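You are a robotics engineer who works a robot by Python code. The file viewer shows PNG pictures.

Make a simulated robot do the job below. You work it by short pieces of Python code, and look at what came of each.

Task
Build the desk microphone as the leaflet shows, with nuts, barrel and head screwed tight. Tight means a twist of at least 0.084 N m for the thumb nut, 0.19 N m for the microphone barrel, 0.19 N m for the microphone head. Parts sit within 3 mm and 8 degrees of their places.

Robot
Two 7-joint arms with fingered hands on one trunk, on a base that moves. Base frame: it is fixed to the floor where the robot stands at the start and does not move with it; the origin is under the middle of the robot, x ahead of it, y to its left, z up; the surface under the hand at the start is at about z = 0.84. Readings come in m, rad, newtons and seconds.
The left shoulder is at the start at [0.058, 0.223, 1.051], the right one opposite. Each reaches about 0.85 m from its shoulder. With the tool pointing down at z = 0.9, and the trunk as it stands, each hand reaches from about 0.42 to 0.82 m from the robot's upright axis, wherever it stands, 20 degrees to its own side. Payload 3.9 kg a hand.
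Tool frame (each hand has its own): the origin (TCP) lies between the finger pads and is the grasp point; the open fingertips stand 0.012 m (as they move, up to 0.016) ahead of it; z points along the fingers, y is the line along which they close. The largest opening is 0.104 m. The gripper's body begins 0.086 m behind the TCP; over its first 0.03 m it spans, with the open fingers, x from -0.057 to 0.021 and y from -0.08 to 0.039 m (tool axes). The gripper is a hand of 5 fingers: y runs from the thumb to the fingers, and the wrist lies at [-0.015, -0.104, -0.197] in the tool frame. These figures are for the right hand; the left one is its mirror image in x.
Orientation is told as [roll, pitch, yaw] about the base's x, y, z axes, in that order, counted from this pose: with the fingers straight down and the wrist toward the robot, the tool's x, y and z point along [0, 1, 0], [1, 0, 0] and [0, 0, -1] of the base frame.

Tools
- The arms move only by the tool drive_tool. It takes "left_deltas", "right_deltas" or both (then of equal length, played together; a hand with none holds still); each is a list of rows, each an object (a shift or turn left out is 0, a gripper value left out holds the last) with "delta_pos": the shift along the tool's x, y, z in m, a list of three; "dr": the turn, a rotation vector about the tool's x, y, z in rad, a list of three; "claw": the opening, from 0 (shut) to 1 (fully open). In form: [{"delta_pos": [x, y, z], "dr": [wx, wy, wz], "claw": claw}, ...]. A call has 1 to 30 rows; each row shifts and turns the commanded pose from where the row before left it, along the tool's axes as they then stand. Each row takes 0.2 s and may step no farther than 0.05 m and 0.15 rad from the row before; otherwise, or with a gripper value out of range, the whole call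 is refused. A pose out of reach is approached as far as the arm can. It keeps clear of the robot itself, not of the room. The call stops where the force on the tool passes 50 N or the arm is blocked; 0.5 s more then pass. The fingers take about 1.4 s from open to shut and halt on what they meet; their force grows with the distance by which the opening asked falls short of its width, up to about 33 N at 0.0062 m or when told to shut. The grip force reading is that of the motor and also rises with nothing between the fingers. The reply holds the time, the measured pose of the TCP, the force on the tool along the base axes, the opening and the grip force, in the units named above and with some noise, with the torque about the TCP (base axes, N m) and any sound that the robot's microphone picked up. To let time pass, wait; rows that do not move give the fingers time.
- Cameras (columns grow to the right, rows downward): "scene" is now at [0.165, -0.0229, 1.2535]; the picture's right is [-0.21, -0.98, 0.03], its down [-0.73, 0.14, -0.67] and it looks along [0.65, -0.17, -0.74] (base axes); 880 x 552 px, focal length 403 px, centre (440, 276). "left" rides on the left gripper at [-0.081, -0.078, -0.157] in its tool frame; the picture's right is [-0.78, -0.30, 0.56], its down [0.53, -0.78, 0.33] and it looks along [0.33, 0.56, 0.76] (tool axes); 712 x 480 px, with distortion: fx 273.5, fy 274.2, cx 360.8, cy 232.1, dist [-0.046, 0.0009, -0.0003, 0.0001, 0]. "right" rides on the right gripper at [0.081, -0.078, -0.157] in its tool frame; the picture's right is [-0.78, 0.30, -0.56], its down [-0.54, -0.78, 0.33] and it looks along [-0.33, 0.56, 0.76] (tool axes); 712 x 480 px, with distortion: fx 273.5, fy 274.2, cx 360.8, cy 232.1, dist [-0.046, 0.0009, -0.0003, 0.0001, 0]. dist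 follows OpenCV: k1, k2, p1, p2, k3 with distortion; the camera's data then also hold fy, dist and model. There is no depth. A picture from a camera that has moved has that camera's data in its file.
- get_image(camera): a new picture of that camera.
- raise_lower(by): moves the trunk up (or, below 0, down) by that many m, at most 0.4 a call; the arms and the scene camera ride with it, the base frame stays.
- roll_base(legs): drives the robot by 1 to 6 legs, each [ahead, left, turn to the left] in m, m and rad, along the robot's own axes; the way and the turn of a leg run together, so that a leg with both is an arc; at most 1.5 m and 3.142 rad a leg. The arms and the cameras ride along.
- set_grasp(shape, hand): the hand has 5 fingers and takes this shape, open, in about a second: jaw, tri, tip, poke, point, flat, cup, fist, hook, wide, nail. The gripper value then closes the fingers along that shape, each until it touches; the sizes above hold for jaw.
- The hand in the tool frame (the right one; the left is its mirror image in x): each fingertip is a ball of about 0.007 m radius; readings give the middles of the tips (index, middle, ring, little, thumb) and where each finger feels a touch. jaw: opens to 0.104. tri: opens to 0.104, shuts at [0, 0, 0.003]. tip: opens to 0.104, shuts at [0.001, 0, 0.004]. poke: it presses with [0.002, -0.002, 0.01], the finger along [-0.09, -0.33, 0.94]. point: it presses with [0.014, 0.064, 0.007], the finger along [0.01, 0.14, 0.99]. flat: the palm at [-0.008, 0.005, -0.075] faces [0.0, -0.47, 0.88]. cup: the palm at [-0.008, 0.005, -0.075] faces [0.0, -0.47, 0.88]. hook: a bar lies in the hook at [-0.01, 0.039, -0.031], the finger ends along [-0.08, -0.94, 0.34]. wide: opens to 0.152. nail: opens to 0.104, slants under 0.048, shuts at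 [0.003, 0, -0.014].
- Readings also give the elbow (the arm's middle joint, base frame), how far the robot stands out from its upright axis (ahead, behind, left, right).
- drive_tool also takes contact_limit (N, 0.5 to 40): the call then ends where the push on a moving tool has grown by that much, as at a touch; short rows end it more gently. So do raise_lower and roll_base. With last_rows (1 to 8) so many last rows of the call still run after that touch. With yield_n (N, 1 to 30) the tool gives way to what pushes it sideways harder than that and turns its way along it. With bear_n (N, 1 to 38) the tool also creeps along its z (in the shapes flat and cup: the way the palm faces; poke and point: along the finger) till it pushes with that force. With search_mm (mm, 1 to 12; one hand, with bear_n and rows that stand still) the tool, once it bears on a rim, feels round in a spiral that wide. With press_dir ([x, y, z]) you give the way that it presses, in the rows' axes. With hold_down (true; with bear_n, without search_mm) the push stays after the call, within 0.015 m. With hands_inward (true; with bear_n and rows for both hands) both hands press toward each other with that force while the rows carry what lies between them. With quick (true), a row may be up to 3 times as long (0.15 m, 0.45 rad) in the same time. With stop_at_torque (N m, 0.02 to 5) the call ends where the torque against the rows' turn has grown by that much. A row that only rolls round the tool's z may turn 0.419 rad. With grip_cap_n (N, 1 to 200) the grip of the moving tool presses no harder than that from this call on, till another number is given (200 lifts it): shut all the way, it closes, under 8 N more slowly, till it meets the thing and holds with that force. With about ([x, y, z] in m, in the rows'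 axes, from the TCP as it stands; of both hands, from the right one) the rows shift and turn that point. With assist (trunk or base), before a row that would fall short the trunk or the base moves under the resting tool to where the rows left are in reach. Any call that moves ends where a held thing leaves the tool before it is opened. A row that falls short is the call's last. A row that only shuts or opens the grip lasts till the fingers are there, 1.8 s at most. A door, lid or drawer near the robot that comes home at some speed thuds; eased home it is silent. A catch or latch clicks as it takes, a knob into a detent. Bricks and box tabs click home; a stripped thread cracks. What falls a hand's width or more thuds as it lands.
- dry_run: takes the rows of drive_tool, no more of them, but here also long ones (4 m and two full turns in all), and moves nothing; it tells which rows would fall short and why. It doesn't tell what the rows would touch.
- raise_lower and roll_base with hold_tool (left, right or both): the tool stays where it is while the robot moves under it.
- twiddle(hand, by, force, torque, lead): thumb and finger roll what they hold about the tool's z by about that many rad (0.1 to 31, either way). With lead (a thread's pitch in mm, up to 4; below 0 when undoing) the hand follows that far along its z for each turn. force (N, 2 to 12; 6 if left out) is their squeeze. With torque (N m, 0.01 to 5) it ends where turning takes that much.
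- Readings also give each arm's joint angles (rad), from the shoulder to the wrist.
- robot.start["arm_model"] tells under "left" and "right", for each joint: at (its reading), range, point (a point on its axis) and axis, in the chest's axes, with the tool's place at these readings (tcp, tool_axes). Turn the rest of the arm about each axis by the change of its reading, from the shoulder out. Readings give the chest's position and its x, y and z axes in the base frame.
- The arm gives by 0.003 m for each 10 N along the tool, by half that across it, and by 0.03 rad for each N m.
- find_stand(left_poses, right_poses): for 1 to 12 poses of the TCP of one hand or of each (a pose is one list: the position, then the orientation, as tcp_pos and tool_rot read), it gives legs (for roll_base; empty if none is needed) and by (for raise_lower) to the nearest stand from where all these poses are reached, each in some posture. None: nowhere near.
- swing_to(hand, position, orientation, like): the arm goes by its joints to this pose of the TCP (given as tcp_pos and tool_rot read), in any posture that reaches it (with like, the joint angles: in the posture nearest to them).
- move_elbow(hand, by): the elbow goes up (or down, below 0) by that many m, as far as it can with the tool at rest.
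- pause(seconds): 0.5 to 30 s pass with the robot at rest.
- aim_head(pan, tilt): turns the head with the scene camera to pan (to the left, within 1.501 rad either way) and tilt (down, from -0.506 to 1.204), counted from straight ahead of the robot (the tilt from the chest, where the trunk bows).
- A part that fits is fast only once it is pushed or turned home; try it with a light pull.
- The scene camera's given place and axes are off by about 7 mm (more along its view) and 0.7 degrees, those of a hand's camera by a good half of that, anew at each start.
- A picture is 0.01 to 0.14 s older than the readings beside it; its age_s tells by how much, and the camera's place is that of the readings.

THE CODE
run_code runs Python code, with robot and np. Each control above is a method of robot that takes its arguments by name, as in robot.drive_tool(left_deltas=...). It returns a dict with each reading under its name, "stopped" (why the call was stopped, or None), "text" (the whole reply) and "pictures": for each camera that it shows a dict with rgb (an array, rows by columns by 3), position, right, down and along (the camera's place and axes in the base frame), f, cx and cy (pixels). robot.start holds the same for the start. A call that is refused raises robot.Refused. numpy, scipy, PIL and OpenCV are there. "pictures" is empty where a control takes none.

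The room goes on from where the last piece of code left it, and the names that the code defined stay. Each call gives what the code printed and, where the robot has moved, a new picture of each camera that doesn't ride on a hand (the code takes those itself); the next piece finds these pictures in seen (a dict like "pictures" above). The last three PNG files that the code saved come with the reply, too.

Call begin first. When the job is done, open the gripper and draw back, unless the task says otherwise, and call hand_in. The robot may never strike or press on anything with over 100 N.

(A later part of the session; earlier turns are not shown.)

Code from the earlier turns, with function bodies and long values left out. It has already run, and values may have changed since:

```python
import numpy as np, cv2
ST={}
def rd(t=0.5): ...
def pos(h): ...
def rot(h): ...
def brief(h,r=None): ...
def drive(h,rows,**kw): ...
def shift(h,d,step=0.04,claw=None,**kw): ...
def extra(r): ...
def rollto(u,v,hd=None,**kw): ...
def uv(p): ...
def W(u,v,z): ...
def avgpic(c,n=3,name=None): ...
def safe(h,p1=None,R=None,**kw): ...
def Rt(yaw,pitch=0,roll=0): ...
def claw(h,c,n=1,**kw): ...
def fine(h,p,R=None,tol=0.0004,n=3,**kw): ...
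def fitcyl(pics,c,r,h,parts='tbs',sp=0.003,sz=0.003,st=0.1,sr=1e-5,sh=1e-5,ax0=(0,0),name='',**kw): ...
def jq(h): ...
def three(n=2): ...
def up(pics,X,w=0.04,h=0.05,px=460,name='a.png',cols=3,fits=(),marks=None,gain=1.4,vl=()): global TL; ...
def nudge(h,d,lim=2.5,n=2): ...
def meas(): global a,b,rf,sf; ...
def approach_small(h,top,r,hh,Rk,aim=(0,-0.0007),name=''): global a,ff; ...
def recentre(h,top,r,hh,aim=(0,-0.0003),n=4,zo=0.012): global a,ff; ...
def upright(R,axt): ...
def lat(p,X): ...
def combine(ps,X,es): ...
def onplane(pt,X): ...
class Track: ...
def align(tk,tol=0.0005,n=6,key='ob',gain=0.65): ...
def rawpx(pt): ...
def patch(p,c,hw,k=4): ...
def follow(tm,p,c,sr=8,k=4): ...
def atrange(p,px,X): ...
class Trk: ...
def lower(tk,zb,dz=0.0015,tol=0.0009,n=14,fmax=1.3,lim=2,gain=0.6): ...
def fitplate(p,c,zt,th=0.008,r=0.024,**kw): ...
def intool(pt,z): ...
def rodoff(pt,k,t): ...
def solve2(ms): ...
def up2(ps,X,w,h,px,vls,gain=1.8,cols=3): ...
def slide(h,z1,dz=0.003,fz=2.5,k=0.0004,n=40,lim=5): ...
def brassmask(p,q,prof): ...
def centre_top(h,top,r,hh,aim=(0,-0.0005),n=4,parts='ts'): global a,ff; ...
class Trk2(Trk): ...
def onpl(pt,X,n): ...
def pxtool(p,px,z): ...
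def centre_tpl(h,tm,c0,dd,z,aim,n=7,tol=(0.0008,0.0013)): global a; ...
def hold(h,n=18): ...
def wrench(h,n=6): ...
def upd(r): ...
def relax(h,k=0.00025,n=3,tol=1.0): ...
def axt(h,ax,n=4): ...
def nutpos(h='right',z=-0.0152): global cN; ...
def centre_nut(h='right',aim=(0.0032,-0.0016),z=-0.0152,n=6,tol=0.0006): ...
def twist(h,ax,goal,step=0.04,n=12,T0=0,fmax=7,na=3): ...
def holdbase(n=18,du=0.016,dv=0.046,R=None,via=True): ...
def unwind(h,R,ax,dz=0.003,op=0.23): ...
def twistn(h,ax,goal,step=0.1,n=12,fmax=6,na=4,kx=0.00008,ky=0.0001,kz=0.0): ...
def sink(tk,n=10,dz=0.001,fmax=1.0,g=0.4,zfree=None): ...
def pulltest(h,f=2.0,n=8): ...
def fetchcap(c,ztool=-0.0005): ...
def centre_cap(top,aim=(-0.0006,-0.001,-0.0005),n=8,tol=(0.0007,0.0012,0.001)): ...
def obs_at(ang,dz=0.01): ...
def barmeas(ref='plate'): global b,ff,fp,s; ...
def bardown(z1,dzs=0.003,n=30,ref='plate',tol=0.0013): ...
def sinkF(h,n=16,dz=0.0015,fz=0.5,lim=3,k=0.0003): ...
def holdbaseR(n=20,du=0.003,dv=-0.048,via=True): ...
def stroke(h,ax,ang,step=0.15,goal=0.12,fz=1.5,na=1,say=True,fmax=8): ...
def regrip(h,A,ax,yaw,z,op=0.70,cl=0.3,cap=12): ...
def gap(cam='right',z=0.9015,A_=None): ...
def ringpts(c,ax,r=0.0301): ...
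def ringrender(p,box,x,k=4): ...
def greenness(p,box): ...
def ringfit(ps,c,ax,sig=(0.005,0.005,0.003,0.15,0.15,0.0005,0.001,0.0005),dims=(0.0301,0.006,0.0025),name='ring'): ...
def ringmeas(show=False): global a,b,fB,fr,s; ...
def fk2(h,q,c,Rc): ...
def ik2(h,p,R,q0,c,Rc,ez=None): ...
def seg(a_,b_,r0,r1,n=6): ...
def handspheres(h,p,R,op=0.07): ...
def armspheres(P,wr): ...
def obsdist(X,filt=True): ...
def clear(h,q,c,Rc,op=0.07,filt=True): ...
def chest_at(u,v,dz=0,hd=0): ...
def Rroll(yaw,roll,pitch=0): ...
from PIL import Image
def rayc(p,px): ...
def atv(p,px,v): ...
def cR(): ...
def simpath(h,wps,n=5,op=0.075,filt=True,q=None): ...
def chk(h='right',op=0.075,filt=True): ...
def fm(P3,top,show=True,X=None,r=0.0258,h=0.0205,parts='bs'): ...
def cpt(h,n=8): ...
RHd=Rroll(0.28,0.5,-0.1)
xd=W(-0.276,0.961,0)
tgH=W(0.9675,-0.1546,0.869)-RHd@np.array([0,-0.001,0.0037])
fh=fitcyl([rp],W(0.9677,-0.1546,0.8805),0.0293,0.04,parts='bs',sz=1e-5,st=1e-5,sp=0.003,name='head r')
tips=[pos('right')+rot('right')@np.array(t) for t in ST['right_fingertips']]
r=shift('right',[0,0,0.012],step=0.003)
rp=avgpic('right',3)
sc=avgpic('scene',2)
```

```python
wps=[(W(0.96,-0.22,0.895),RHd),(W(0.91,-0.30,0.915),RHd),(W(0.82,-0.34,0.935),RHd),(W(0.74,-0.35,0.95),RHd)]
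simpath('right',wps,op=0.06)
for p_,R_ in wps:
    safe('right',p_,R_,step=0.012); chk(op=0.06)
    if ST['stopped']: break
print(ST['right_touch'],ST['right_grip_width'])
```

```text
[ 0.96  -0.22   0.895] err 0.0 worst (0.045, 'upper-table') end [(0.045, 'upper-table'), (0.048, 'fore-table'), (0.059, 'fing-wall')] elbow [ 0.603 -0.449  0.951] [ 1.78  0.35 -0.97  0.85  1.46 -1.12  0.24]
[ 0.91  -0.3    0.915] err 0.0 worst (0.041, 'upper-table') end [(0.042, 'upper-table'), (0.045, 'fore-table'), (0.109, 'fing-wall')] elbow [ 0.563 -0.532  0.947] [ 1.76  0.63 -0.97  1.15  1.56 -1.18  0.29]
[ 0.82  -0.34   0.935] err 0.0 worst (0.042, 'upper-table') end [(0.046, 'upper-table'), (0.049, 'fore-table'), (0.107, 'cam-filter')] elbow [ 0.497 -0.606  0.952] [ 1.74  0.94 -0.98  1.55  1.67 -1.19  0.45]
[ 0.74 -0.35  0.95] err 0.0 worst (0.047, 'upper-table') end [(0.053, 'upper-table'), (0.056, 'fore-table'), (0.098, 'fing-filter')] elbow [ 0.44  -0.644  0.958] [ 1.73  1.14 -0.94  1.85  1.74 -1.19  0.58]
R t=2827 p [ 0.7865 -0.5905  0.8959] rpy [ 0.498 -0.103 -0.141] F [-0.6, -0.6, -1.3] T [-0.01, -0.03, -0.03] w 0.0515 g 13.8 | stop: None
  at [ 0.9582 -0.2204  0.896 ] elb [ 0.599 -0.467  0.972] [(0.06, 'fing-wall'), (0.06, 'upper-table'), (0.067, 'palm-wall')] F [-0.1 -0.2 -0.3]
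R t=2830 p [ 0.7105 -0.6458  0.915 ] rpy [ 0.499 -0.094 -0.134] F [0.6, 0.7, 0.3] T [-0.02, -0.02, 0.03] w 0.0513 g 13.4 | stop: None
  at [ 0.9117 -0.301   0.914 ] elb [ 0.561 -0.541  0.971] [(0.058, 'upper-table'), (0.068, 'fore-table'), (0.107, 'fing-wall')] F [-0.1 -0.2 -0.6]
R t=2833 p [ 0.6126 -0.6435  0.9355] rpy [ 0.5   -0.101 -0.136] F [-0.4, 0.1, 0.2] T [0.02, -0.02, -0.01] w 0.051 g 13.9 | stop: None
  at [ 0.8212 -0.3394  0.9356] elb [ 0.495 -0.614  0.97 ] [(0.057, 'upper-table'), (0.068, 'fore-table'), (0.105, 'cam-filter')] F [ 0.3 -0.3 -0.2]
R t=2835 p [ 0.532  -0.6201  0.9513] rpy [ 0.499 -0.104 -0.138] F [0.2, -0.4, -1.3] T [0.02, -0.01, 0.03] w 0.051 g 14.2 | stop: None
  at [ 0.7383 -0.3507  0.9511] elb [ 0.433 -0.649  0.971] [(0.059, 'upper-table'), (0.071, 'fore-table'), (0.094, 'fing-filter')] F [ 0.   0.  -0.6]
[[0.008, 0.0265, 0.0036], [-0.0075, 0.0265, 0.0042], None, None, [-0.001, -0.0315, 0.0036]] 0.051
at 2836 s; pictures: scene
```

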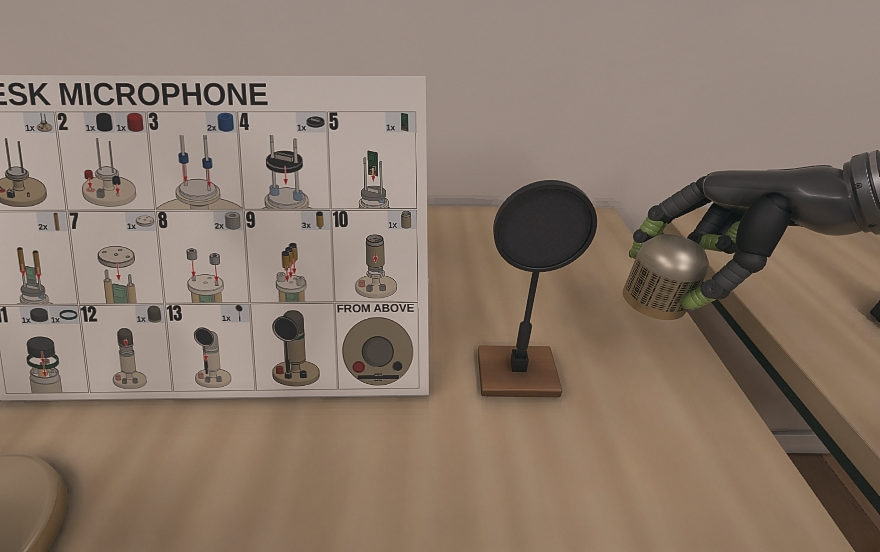

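```python
r=upd(robot.raise_lower(by=0.08)); rd(); print(r['stopped'],uv(np.array(ST['chest position']))); chk(op=0.06); chk('left',0.02)
rollto(0.03,-0.13); chk(op=0.06); print(ST['right_touch'],ST['right_grip_width'])
safe('right',pos('right')+W(-0.05,0.03,0.05),RHd,step=0.015); chk(op=0.06)
rollto(0.045,0.217); chk(op=0.06); chk('left',0.02); print(ST['right_touch'],ST['right_grip_width'])
upd(robot.aim_head(pan=0,tilt=0.65))
```

```text
None [ 0.2122 -0.1321  1.0626]
  at [ 0.7388 -0.3496  1.0307] elb [ 0.443 -0.617  1.003] [(0.08, 'fing-filter'), (0.1, 'upper-table'), (0.103, 'fore-table')] F [-0.1 -0.1 -1.1]
  at [0.4969 0.1996 1.2207] elb [0.385 0.385 1.098] [(0.151, 'upper-table'), (0.196, 'fore-table'), (0.326, 'upper-leaf')] F [-0.1  0.2  0.1]
base uv [ 0.0329 -0.1274 -0.422 ] None ['right_touch: [[0.0077, 0.0266, 0.0035], [-0.0081, 0.0261, 0.004], -, -, [-0.0018, -0.0322, 0.0026]]', 'stops so far: 1']
  at [ 0.5755 -0.3492  1.0318] elb [ 0.277 -0.614  1.002] [(0.1, 'upper-table'), (0.103, 'fore-table'), (0.109, 'fing-filter')] F [ 0.3  0.1 -0.8]
[[0.0072, 0.0269, 0.0032], [-0.0074, 0.0261, 0.0044], None, None, [-0.0024, -0.032, 0.0025]] 0.0513
R t=2843 p [ 0.3488 -0.5051  1.0804] rpy [ 0.5   -0.105 -0.144] F [0.7, 0.2, -0.5] T [-0.01, 0.03, 0.02] w 0.0513 g 13.9 | stop: None
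  at [ 0.5237 -0.3197  1.0801] elb [ 0.283 -0.615  1.03 ] [(0.122, 'upper-table'), (0.125, 'fore-table'), (0.149, 'fing-filter')] F [ 0.3  0.2 -0.7]
base uv [ 0.0452  0.2066 -0.433 ] None ['right_touch: [[0.0064, 0.0276, 0.0031], [-0.0084, 0.0253, 0.0034], -, -, [-0.0018, -0.0318, 0.0026]]', 'stops so far: 1']
  at [0.5363 0.0177 1.0813] elb [ 0.293 -0.276  1.026] [(0.123, 'upper-table'), (0.126, 'fore-table'), (0.186, 'palm-filter')] F [ 0.2  0.2 -0.9]
  at [0.3518 0.5358 1.2201] elb [0.244 0.724 1.101] [(0.151, 'upper-table'), (0.197, 'fore-table'), (0.432, 'palm-table')] F [-0.3  0.2  0.4]
[[0.007, 0.0266, 0.0029], [-0.0077, 0.0268, 0.0041], None, None, [-0.0021, -0.0321, 0.003]] 0.0513
at 2848 s; pictures: scene
```

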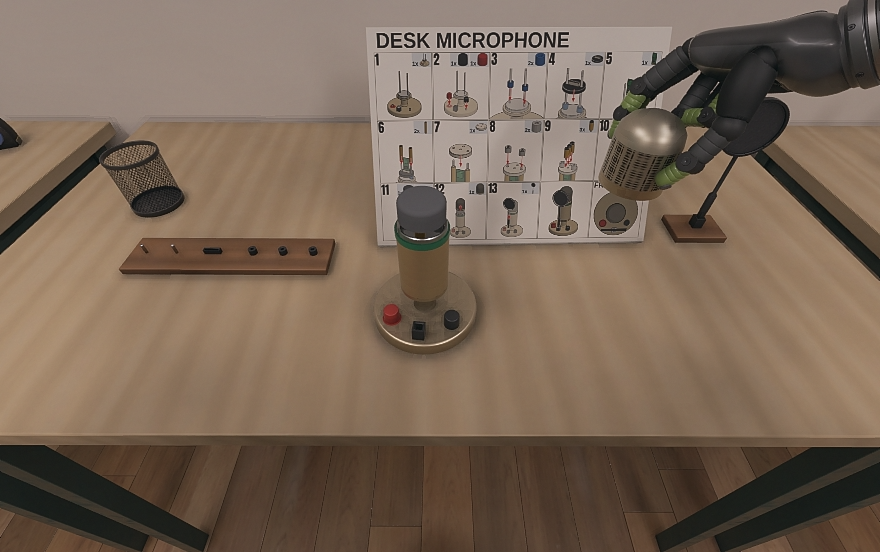

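```python
cl_=np.array([-0.081,-0.078,-0.157]); rL=np.array([-0.78,-0.30,0.56]); dL=np.array([0.53,-0.78,0.33]); aL=np.array([0.33,0.56,0.76])
C=W(0.515,0.42,1.075)
for yaw in [-1.3,-1.5]:
  for pit in [-0.35,-0.55,-0.7]:
    R=Rt(yaw,pit); P=C-R@cl_; o=[]
    for X in [W(0.51,0.222,1.10),W(0.57,0.222,1.10),W(0.51,0.222,0.92),W(0.57,0.222,0.92)]:
        d=R.T@(X-C); o.append((int(360+273*(d@rL)/(d@aL)),int(232+274*(d@dL)/(d@aL))))
    q,e=ik2('left',P,R,np.array(jq('left')),*cR())
    print(yaw,pit,uv(P).round(3),o,round(e,4),clear('left',q,*cR(),0.02))
```

```text
-1.3 -0.35 [0.627 0.319 0.954] [(388, -148), (297, -29), (522, 155), (448, 189)] 0.0 [(0.071, 'upper-table'), (0.074, 'fore-table'), (0.085, 'fing-leaf')]
-1.3 -0.55 [0.633 0.299 0.982] [(431, -48), (346, 42), (563, 208), (483, 238)] 0.0 [(0.038, 'upper-table'), (0.041, 'fore-table'), (0.1, 'fing-leaf')]
-1.3 -0.7 [0.636 0.287 1.005] [(459, 7), (377, 85), (600, 251), (511, 278)] 0.0 [(0.015, 'upper-table'), (0.018, 'fore-table'), (0.113, 'fing-leaf')]
-1.5 -0.35 [0.605 0.299 0.954] [(322, -63), (247, 29), (472, 181), (411, 217)] 0.0 [(0.075, 'upper-table'), (0.078, 'fore-table'), (0.103, 'fing-leaf')]
-1.5 -0.55 [0.606 0.278 0.982] [(370, 15), (299, 88), (508, 231), (442, 264)] 0.0 [(0.042, 'upper-table'), (0.045, 'fore-table'), (0.115, 'fing-leaf')]
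-1.5 -0.7 [0.607 0.265 1.005] [(400, 62), (330, 126), (539, 272), (466, 304)] 0.0 [(0.021, 'upper-table'), (0.024, 'fore-table'), (0.126, 'fing-leaf')]
at 2848 s; pictures: none, as the robot has not moved
```

```python
RO=Rt(-1.47,-0.4); PO=W(0.52,0.44,1.095)-RO@cl_; print(uv(PO))
simpath('left',[(W(0.52,0.46,1.10),RO),(PO,RO)],op=0.02)
safe('left',W(0.52,0.46,1.10),RO); chk('left',0.02); safe('left',PO,RO,step=0.02); chk('left',0.02)
safe('right',W(0.541,0.12,1.09),RHd,step=0.012); safe('right',W(0.541,0.221,1.085),RHd,step=0.012); chk(op=0.06)
P3=three()
up(P3,W(0.54,0.222,1.045),w=0.11,h=0.16,px=460)
```

```text
[0.614  0.3158 0.9808]
[0.52 0.46 1.1 ] err 0.0 worst (0.143, 'upper-table') end [(0.143, 'upper-table'), (0.146, 'fore-table'), (0.299, 'fing-leaf')] elbow [0.293 0.702 1.049] [ 1.61  1.01 -0.76  1.47  2.27 -1.59 -0.75]
[0.614 0.316 0.981] err 0.0 worst (0.08, 'upper-table') end [(0.08, 'upper-table'), (0.083, 'fore-table'), (0.114, 'fing-leaf')] elbow [0.37  0.612 0.986] [ 1.42  0.63 -0.8   1.36  1.95 -1.35 -0.81]
L t=2850 p [0.6625 0.2088 1.0978] rpy [-0.005 -0.402 -1.89 ] F [0.3, -0.2, -0.4] T [0.02, 0.01, 0.0] w 0.096 g 0.1 | stop: None
  at [0.52   0.4599 1.0998] elb [0.309 0.683 1.024] [(0.114, 'upper-table'), (0.117, 'fore-table'), (0.297, 'palm-table')] F [-0.6 -0.1  0.1]
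L t=2854 p [0.6901 0.0411 0.9817] rpy [-0.002 -0.396 -1.888] F [-0.5, 0.4, -0.2] T [-0.02, -0.02, -0.01] w 0.096 g 0.1 | stop: None
  at [0.614  0.3177 0.9817] elb [0.37  0.602 0.975] [(0.065, 'upper-table'), (0.068, 'fore-table'), (0.116, 'fing-leaf')] F [ 0.  -0.1 -0.2]
R t=2856 p [ 0.5425 -0.1101  1.0878] rpy [ 0.501 -0.104 -0.137] F [0.6, -0.2, -1.8] T [0.02, -0.01, -0.04] w 0.0511 g 13.8 | stop: None
R t=2859 p [ 0.5836 -0.0183  1.0876] rpy [ 0.5   -0.102 -0.135] F [0.2, -0.4, -1.2] T [-0.02, 0.0, 0.0] w 0.0505 g 14.0 | stop: None
  at [0.5409 0.22   1.0875] elb [ 0.396 -0.15   1.057] [(0.152, 'upper-table'), (0.155, 'fore-table'), (0.214, 'fing-leaf')] F [ 0.1  0.1 -0.1]
at 2859 s; pictures: scene, a.png
```

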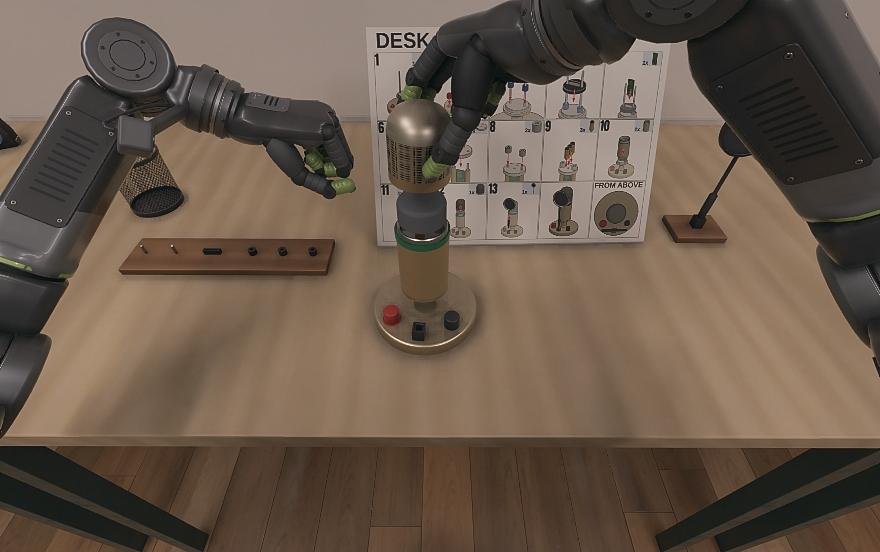

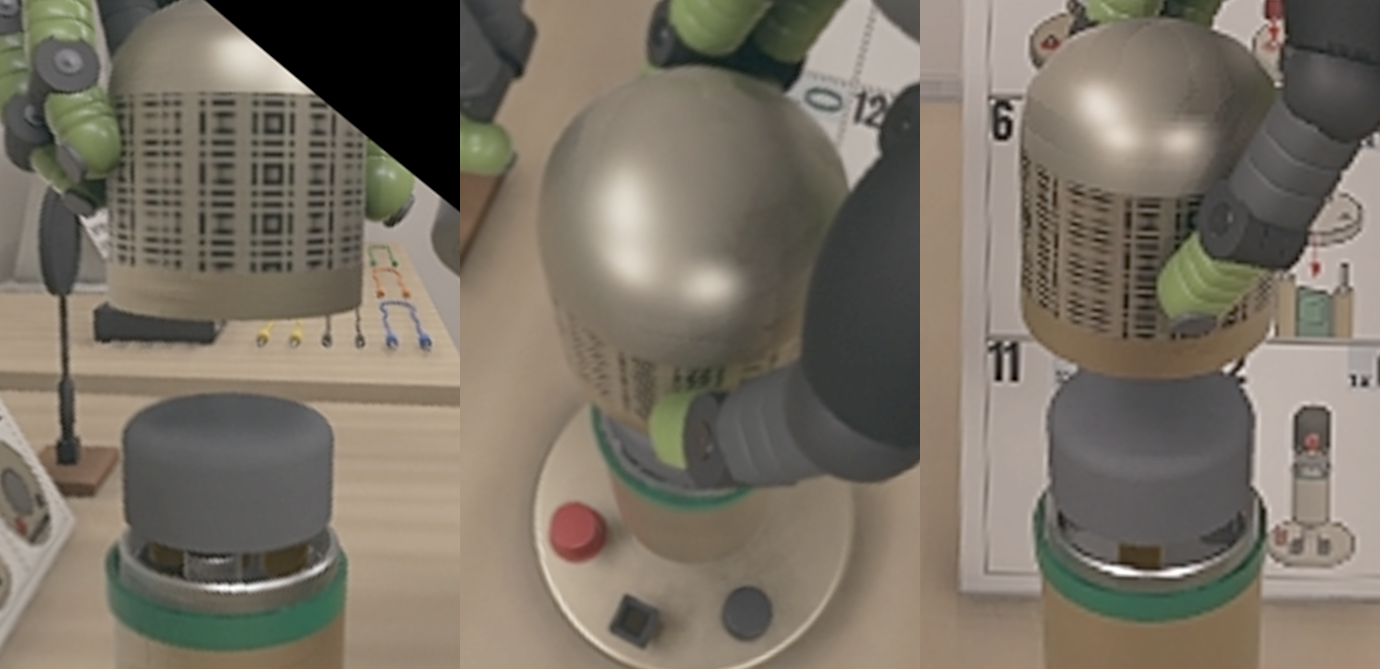

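```python
def hm(top,ax0=(0,0),show=True,foam=False,zc=1.035,sp=0.003,rr=0.0297):
    P3=three(); cams=[P3[0],P3[2]]
    fb=fitcyl(cams,W(0.539,0.222,0.979),0.0291,0.075,parts='s',sz=1e-5,st=0.02,sp=0.003,name='barrel')
    fh=fitcyl(cams,top,rr,0.042,parts='bs',sz=0.003,st=0.08,sp=sp,sr=0.0004,ax0=ax0,name='head')
    fits=[fb,fh]
    if foam: fits.append(fitcyl(cams,W(0.5395,0.222,1.0217),0.0258,0.0205,parts='bs',sz=0.001,st=0.02,sp=0.003,name='foam'))
    A=fb['top']+fb['ax']*(fh['bot'][2]-fb['top'][2])*0
    print('  head bottom - barrel axis (mm)',(uv(fh['bot']-A)*1000).round(1),'F',uv(np.array(ST['right_mean force'])).round(1))
    if show: up(cams,W(0.54,0.222,zc),w=0.10,h=0.14,px=600,fits=fits,cols=2)
    return fb,fh
fb,fh=hm(W(0.539,0.222,1.098),foam=True)
```

```text
barrel top [0.5402 0.2217 0.979 ] bot [0.5405 0.2218 0.904 ] lean(u,v) deg [-0.2 -0.1] r 0.0292 h 0.0750 {'n': [47, 45], 'inl': 89, 'med': 0.06}
head top [0.5388 0.2213 1.0954] bot [0.5388 0.2226 1.0534] lean(u,v) deg [ 0.  -1.8] r 0.0296 h 0.0420 {'n': [49, 57], 'inl': 86, 'med': 0.16}
foam top [0.5406 0.2219 1.0212] bot [0.5407 0.2219 1.0007] lean(u,v) deg [-0.2 -0. ] r 0.0258 h 0.0205 {'n': [45, 45], 'inl': 83, 'med': 0.08}
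  head bottom - barrel axis (mm) [-1.4  0.9 74.4] F [ 0.1  0.1 -0.1]
at 2859 s; pictures: a.png
```

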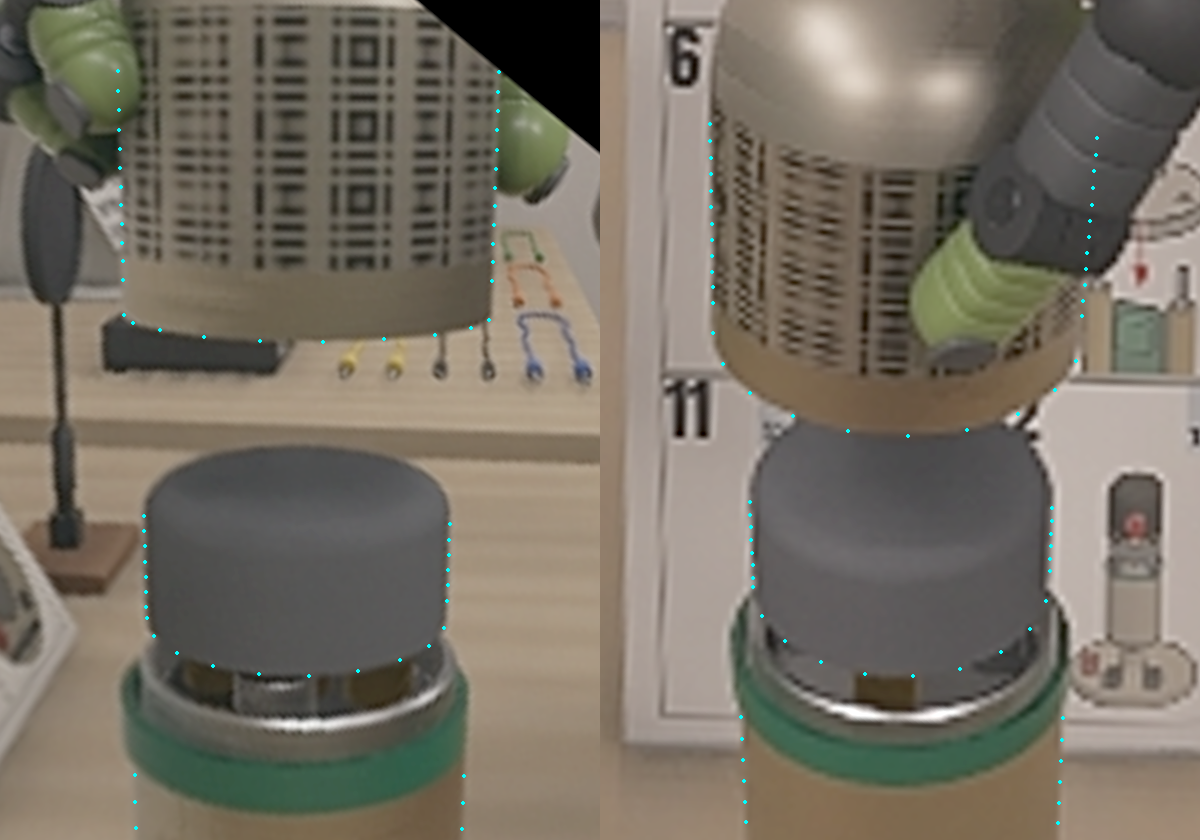

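```python
HOFF={}
def hkeep(fh): HOFF['top']=rot('right').T@(fh['top']-pos('right')); HOFF['bot']=rot('right').T@(fh['bot']-pos('right'))
def hmove(rv,d,n=2,lim=2):
    Rr=rot('right')
    r=drive('right',[{'dr':[float(x) for x in Rr.T@np.array(rv)/n],'delta_pos':[float(x) for x in Rr.T@np.array(d)/n]}]*n+[{}]*2,about=[float(x) for x in HOFF['bot']],contact_limit=lim); rd(); 
    if r['stopped']: print('STOP',r['stopped'])
    return r['stopped']
def hmeas(**kw):
    global fb,fh
    fb,fh=hm(pos('right')+rot('right')@HOFF['top'],**kw); hkeep(fh)
    return uv(fh['bot']-fb['top']),np.cross(fh['ax'],fb['ax'])
hkeep(fh)
o=uv(fh['bot']-fb['top']); e=np.cross(fh['ax'],fb['ax'])
hmove(0.8*e,W(-o[0]*0.8,-o[1]*0.8,-0.018),n=4)
o,e=hmeas(zc=1.025); print(o,np.degrees(uv(e)))
```

```text
barrel top [0.5402 0.2217 0.979 ] bot [0.5405 0.2219 0.904 ] lean(u,v) deg [-0.2 -0.1] r 0.0292 h 0.0750 {'n': [47, 45], 'inl': 89, 'med': 0.08}
head top [0.5388 0.2227 1.0771] bot [0.5386 0.2231 1.0351] lean(u,v) deg [ 0.3 -0.5] r 0.0297 h 0.0420 {'n': [49, 58], 'inl': 84, 'med': 0.2}
  head bottom - barrel axis (mm) [-1.7  1.4 56.1] F [-0.2  0.2 -0.5]
[-0.0017  0.0014  0.0561] [-0.3855 -0.5208 -0.0026]
at 2861 s; pictures: scene, a.png
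```

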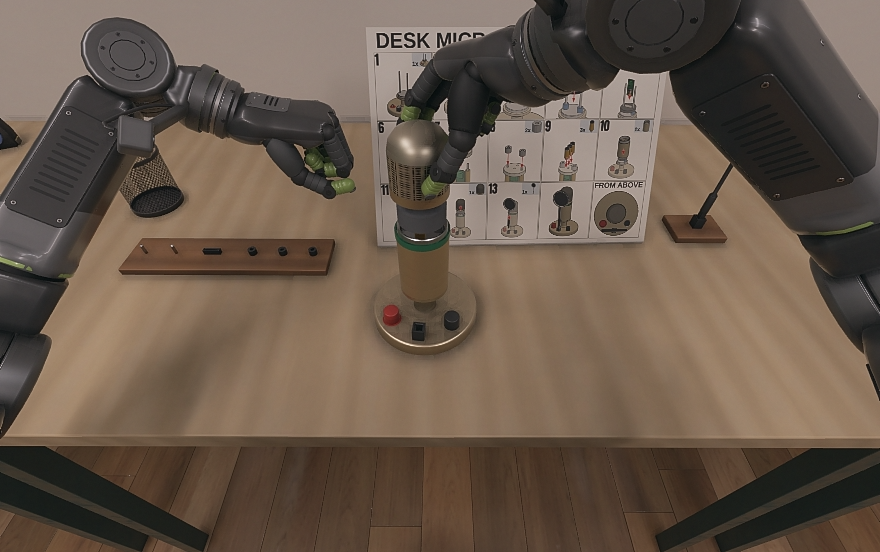

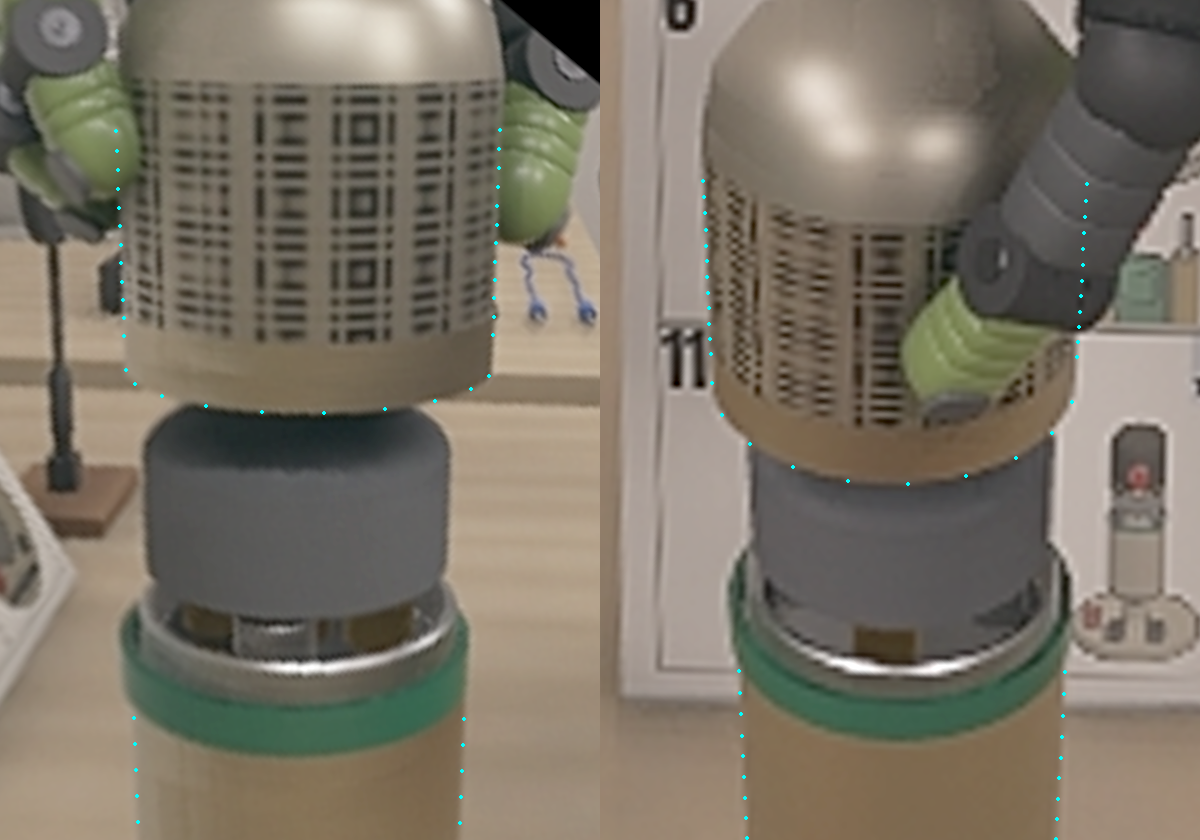

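```python
import io,contextlib
def hq(**kw):
    with contextlib.redirect_stdout(io.StringIO()): o,e=hmeas(**kw)
    print('off',(o*1000).round(1),'lean',np.degrees(uv(fh['ax'])[:2]).round(1),'r %.4f'%fh['r'],'F',uv(np.array(ST['right_mean force'])).round(1)); return o,e
def hdesc(zb,n=12,dz=0.002,tol=0.0008,tg=(0.0003,0.0001),fmax=0.6):
    global o,e
    for i in range(n):
        oo=o[:2]-np.array(tg); ok=np.linalg.norm(oo)<tol
        ee=0.5*e if np.linalg.norm(e)>0.012 else np.zeros(3)
        d=W(-0.6*oo[0],-0.6*oo[1],-dz if ok else 0) if np.linalg.norm(oo)>0.0004 else W(0,0,-dz)
        st=hmove(ee,d,n=1); o,e=hq(show=False)
        F=np.array(ST['right_mean force'])
        if st or F[2]>fmax or np.linalg.norm(F[:2])>1.5 or fh['bot'][2]<zb: break
hdesc(1.018,n=14)
o,e=hq(zc=1.02)
```

```text
off [-0.3  0.5 56.5] lean [ 0.1 -0.5] r 0.0297 F [-0.  -0.2 -0.2]
off [ 0.2  0.4 54.3] lean [ 0.1 -0.3] r 0.0297 F [-0.3  0.1 -0.5]
off [ 0.4  0.2 52.9] lean [ 0.1 -0.7] r 0.0297 F [-0.  -0.1 -0.6]
off [ 0.5 -0.4 50.6] lean [ 0.3 -0.5] r 0.0297 F [ 0.2 -0.1 -0.7]
off [ 1.  -0.2 48.7] lean [ 0.1 -0.6] r 0.0297 F [ 0.3 -0.6 -0.7]
off [ 0.2  0.3 47.4] lean [ 0.  -0.5] r 0.0297 F [ 0.1  0.3 -0.6]
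off [-0.4 -0.6 44.7] lean [ 0.1 -0.5] r 0.0296 F [ 0.3  0.1 -0.7]
off [-0.2  0.1 44.4] lean [ 0.1 -0.5] r 0.0296 F [ 0.2 -0.1 -1.1]
off [ 0.2  0.2 42.6] lean [ 0.2 -0.5] r 0.0297 F [-0.2 -0.1 -1. ]
off [ 0.7  0.3 40.8] lean [ 0.2 -0.4] r 0.0297 F [ 0.1 -0.  -0.6]
off [ 0.9 -0.4 39.1] lean [ 0.3 -0.6] r 0.0296 F [ 0.3  0.4 -0.9]
off [ 0.4  0.8 37.1] lean [ 0.2 -0.6] r 0.0297 F [ 0.2  0.1 -0.4]
off [ 0.4  0.9 37. ] lean [ 0.2 -0.7] r 0.0296 F [ 0.2  0.1 -0.4]
at 2877 s; pictures: scene, a.png
```

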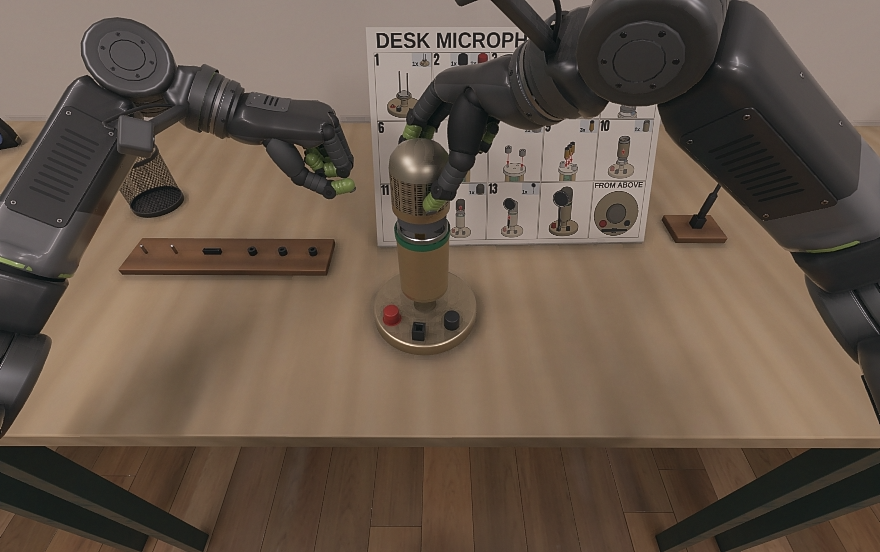

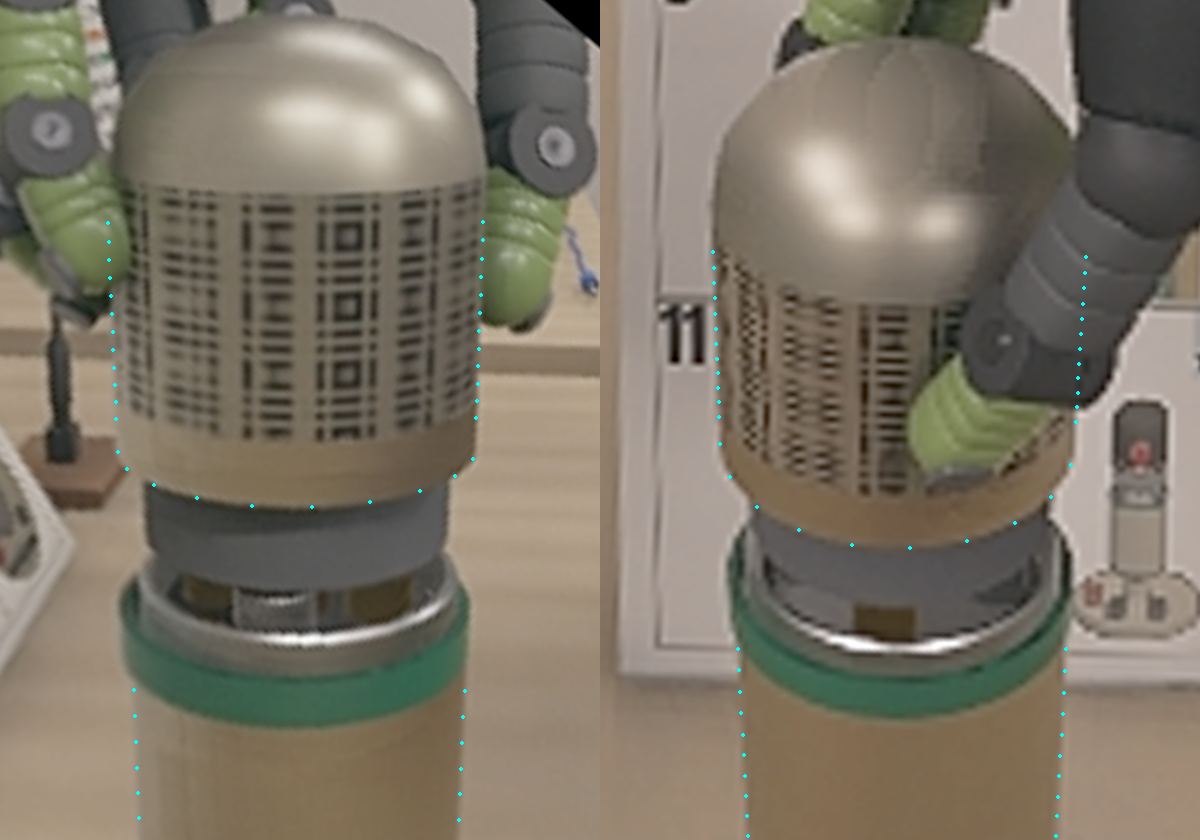

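```python
hdesc(1.000,n=14,tg=(0.0001,0.0),fmax=0.3)
o,e=hq(zc=1.015)
```

```text
off [ 0.9 -0.1 36.8] lean [-0.3  0.2] r 0.0296 F [-0.   0.3 -0.7]
off [ 0.   0.7 36.3] lean [-0.1  0. ] r 0.0296 F [-0.  -0.  -0.8]
off [-0.8  0.2 35.1] lean [-0.2  0. ] r 0.0296 F [ 0.1 -0.3 -0.6]
off [ 0.4  0.5 35.4] lean [-0.1 -0.6] r 0.0296 F [ 0.  -0.  -0.4]
off [-0.8 -0.3 32.8] lean [-0.2 -0.8] r 0.0296 F [-0.3 -0.  -0.5]
off [-0.8 -0.3 32.8] lean [-0.3 -0.8] r 0.0296 F [-0.1 -0.5 -0.3]
off [-0.4  0.7 33.1] lean [-0.2  0.1] r 0.0296 F [ 0.1  0.  -0.5]
off [-1.5  1.2 33.3] lean [-0.1 -0.9] r 0.0296 F [ 0.4  0.  -0.7]
off [ 0.2  0.3 33.5] lean [ 0.1 -1.2] r 0.0296 F [-0.2 -0.  -0.2]
off [ 0.9 -0.8 30.9] lean [-0.3  0. ] r 0.0297 F [ 0.  -0.1 -0.4]
off [ 0.7 -1.1 30.9] lean [0.2 0.7] r 0.0296 F [-0.4  0.  -0.6]
off [ 0.4 -0.3 32. ] lean [-0.4  0.8] r 0.0297 F [ 0.1  0.  -0.9]
off [ 1.7  0.8 29.7] lean [-0.7  0.4] r 0.0297 F [ 0.   0.3 -1.1]
off [ 1.4  0.8 29.5] lean [-0.1 -0.2] r 0.0297 F [-0.3 -0.2 -0.4]
off [ 1.4  0.8 29.5] lean [-0.1 -0.1] r 0.0296 F [-0.3 -0.2 -0.4]
at 2896 s; pictures: scene, a.png
```

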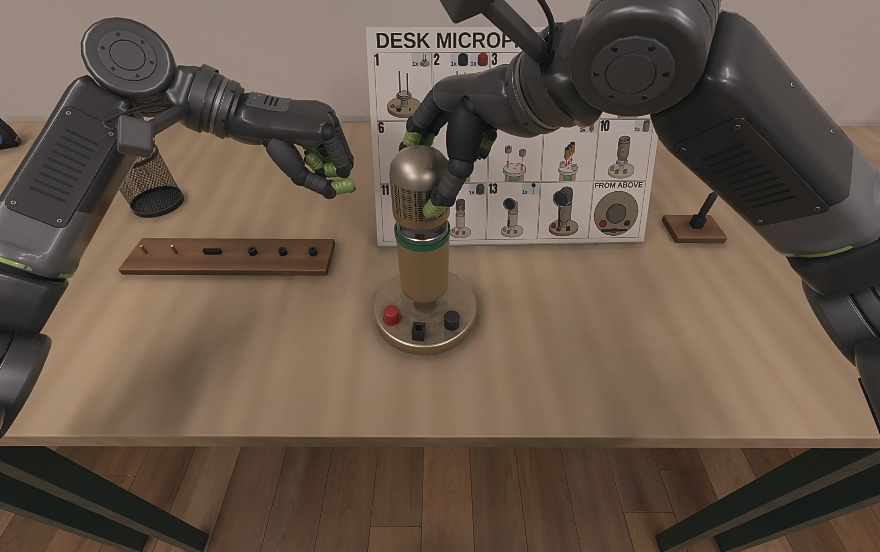

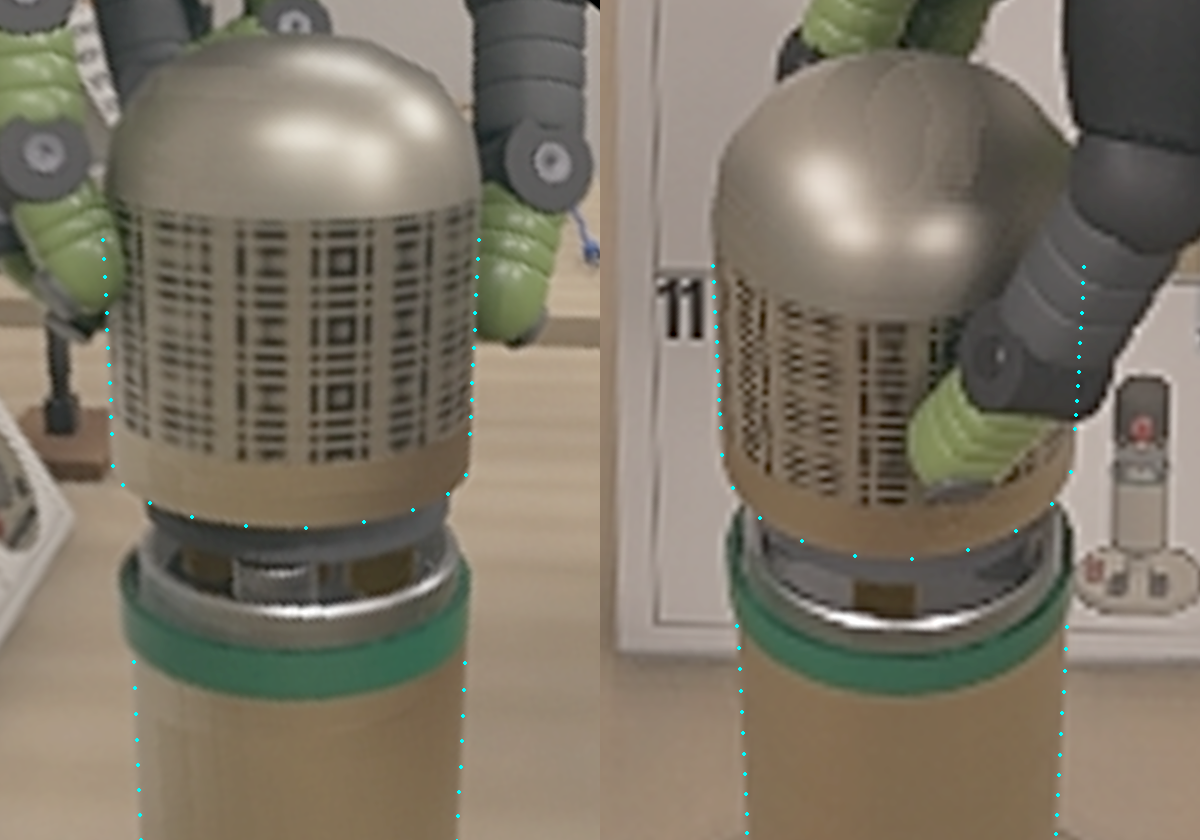

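```python
def hdesc2(zb,n=12,dz=0.0015,g=0.45,tol=0.0011,fmax=0.3):
    global o,e
    for i in range(n):
        oo=o[:2]; nn=np.linalg.norm(oo)
        d=W(*(-g*oo if nn>0.0005 else [0,0]),-dz if nn<tol else -0.0003)
        st=nudge('right',d,lim=2); o,e=hq(show=False)
        F=np.array(ST['right_mean force'])
        if st or F[2]>fmax or np.linalg.norm(F[:2])>1.5 or fh['bot'][2]<zb: print(st); break
hdesc2(0.9995)
o,e=hq(zc=1.01)
```

```text
off [ 0.4  0.4 29.1] lean [ 0.2 -0.3] r 0.0296 F [-0.3 -0.2 -0.8]
off [-0.3 -0.5 27. ] lean [ 0.1 -0.4] r 0.0297 F [ 0.3 -0.1 -0.4]
off [ 0.2 -0.4 25.2] lean [-0.  -0.4] r 0.0297 F [ 0.1 -0.1 -0.8]
off [-0.7  0.3 23.9] lean [ 0.1 -0.4] r 0.0297 F [-0.3 -0.2 -0.9]
off [-0.6 -0.3 22.6] lean [ 0.2 -0.3] r 0.0297 F [ 0.1 -0.3 -0.6]
off [ 0.3 -0.1 20.6] lean [ 0.  -0.5] r 0.0297 F [ 0.1  0.  -1. ]
off [ 0.4 -0.6 17.1] lean [ 0.5 -0.2] r 0.0297 F [-0.3  0.2 -0.9]
None
off [ 0.3 -0.6 16. ] lean [ 0.2 -0.2] r 0.0296 F [-0.3  0.2 -0.9]
at 2905 s; pictures: scene, a.png
```

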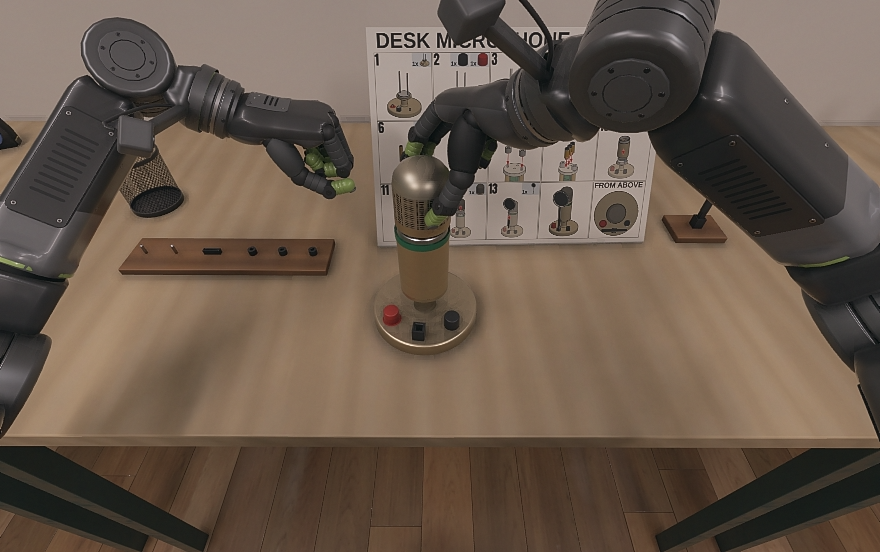

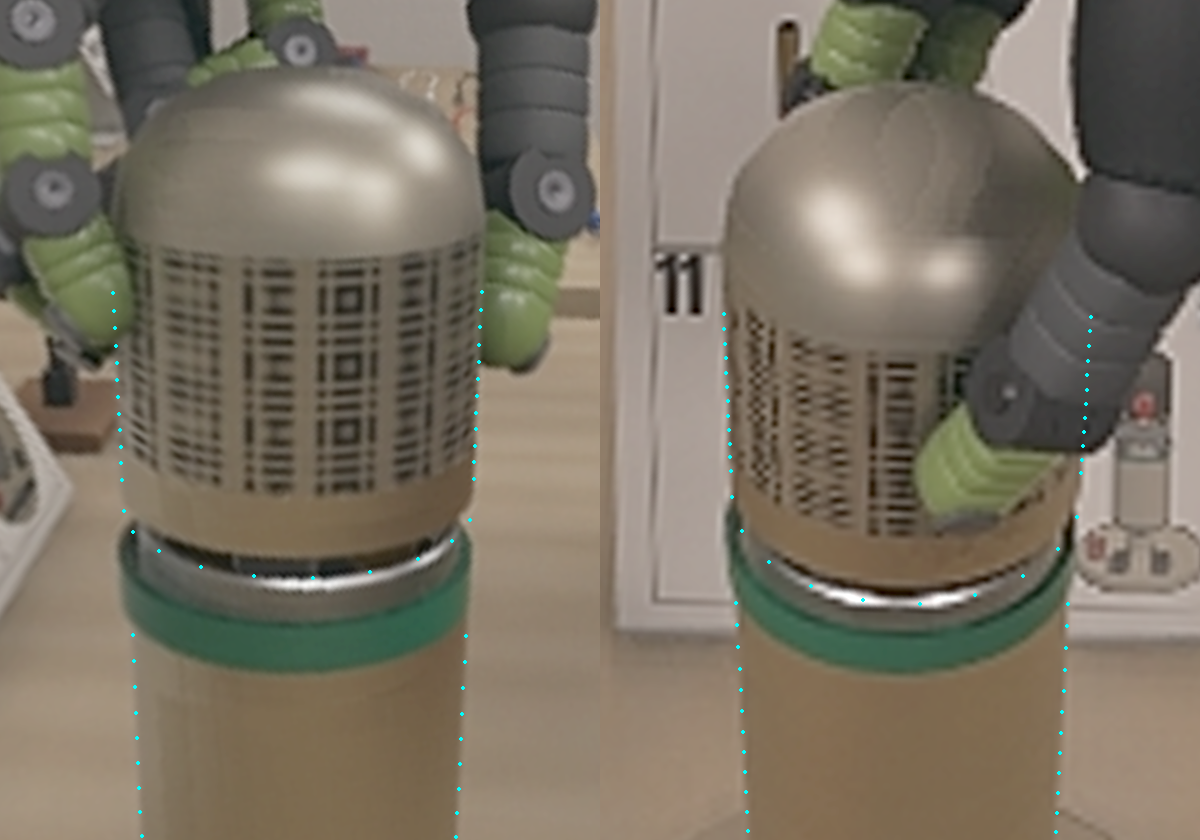

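```python
zH0=pos('right')[2]; print(zH0)
def hs(show=False,zc=1.005,top=None,cams=None):
    global fb,fh
    P3=three(); cams=[P3[0],P3[2]] if cams is None else [P3[i] for i in cams]
    top=W(0.5403,0.2217,1.04+pos('right')[2]-zH0) if top is None else top
    with contextlib.redirect_stdout(io.StringIO()):
        fb=fitcyl(cams,W(0.540,0.222,0.979),0.0291,0.075,parts='s',sz=1e-5,st=0.02,sp=0.003,name='barrel')
        fh=fitcyl(cams,top,0.02965,0.040,parts='s',sz=1e-5,st=0.08,sp=0.003,sr=0.0002,name='head')
    o=uv(fh['bot']-fb['top']); print('off',(o*1000).round(1),'lean',np.degrees(uv(fh['ax'])[:2]).round(1),'F',uv(np.array(ST['right_mean force'])).round(1),'z',pos('right')[2])
    if show: up(cams,W(0.54,0.222,zc),w=0.085,h=0.10,px=650,fits=[fb,fh],cols=2)
    return o
for i in range(8):
    o=hs(); F=np.array(ST['right_mean force'])
    if F[2]>0.4: break
    oo=o[:2]; nudge('right',W(*(-0.4*oo if np.linalg.norm(oo)>0.0005 else [0,0]),-0.001),lim=2)
o=hs(True)
```

```text
1.0312
off [ 0.3 -0.4 21. ] lean [ 0.5 -0.6] F [-0.3  0.2 -0.9] z 1.0312
off [-0.4 -0.1 20.2] lean [ 0.6 -0.3] F [ 0.1  0.2 -0.8] z 1.0304
off [-0.5 -0.4 19.8] lean [ 0.6 -0.4] F [-0.3  0.1 -0.3] z 1.03
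off [ 0.1 -0.6 19.3] lean [ 0.2 -0.5] F [ 0.1 -0.2 -0.3] z 1.0295
off [-0.3  0.6 17.9] lean [ 0.6 -0.5] F [ 0.2  0.2 -0.8] z 1.0281
off [ 0.5 -0.3 17.6] lean [-0.4 -0.1] F [ 0.2  0.  -0.7] z 1.0278
off [-0.4 -0.2 16.3] lean [-0.2  0.1] F [ 0.2 -0.1 -0.5] z 1.0265
off [-0.4 -0.3 16.4] lean [-0.3  0.1] F [-0.3 -0.2 -0.4] z 1.0266
off [ 0.  -0.2 14.1] lean [0.1 0. ] F [ 0.2 -0.1 -1.7] z 1.0243
at 2916 s; pictures: scene, a.png
```

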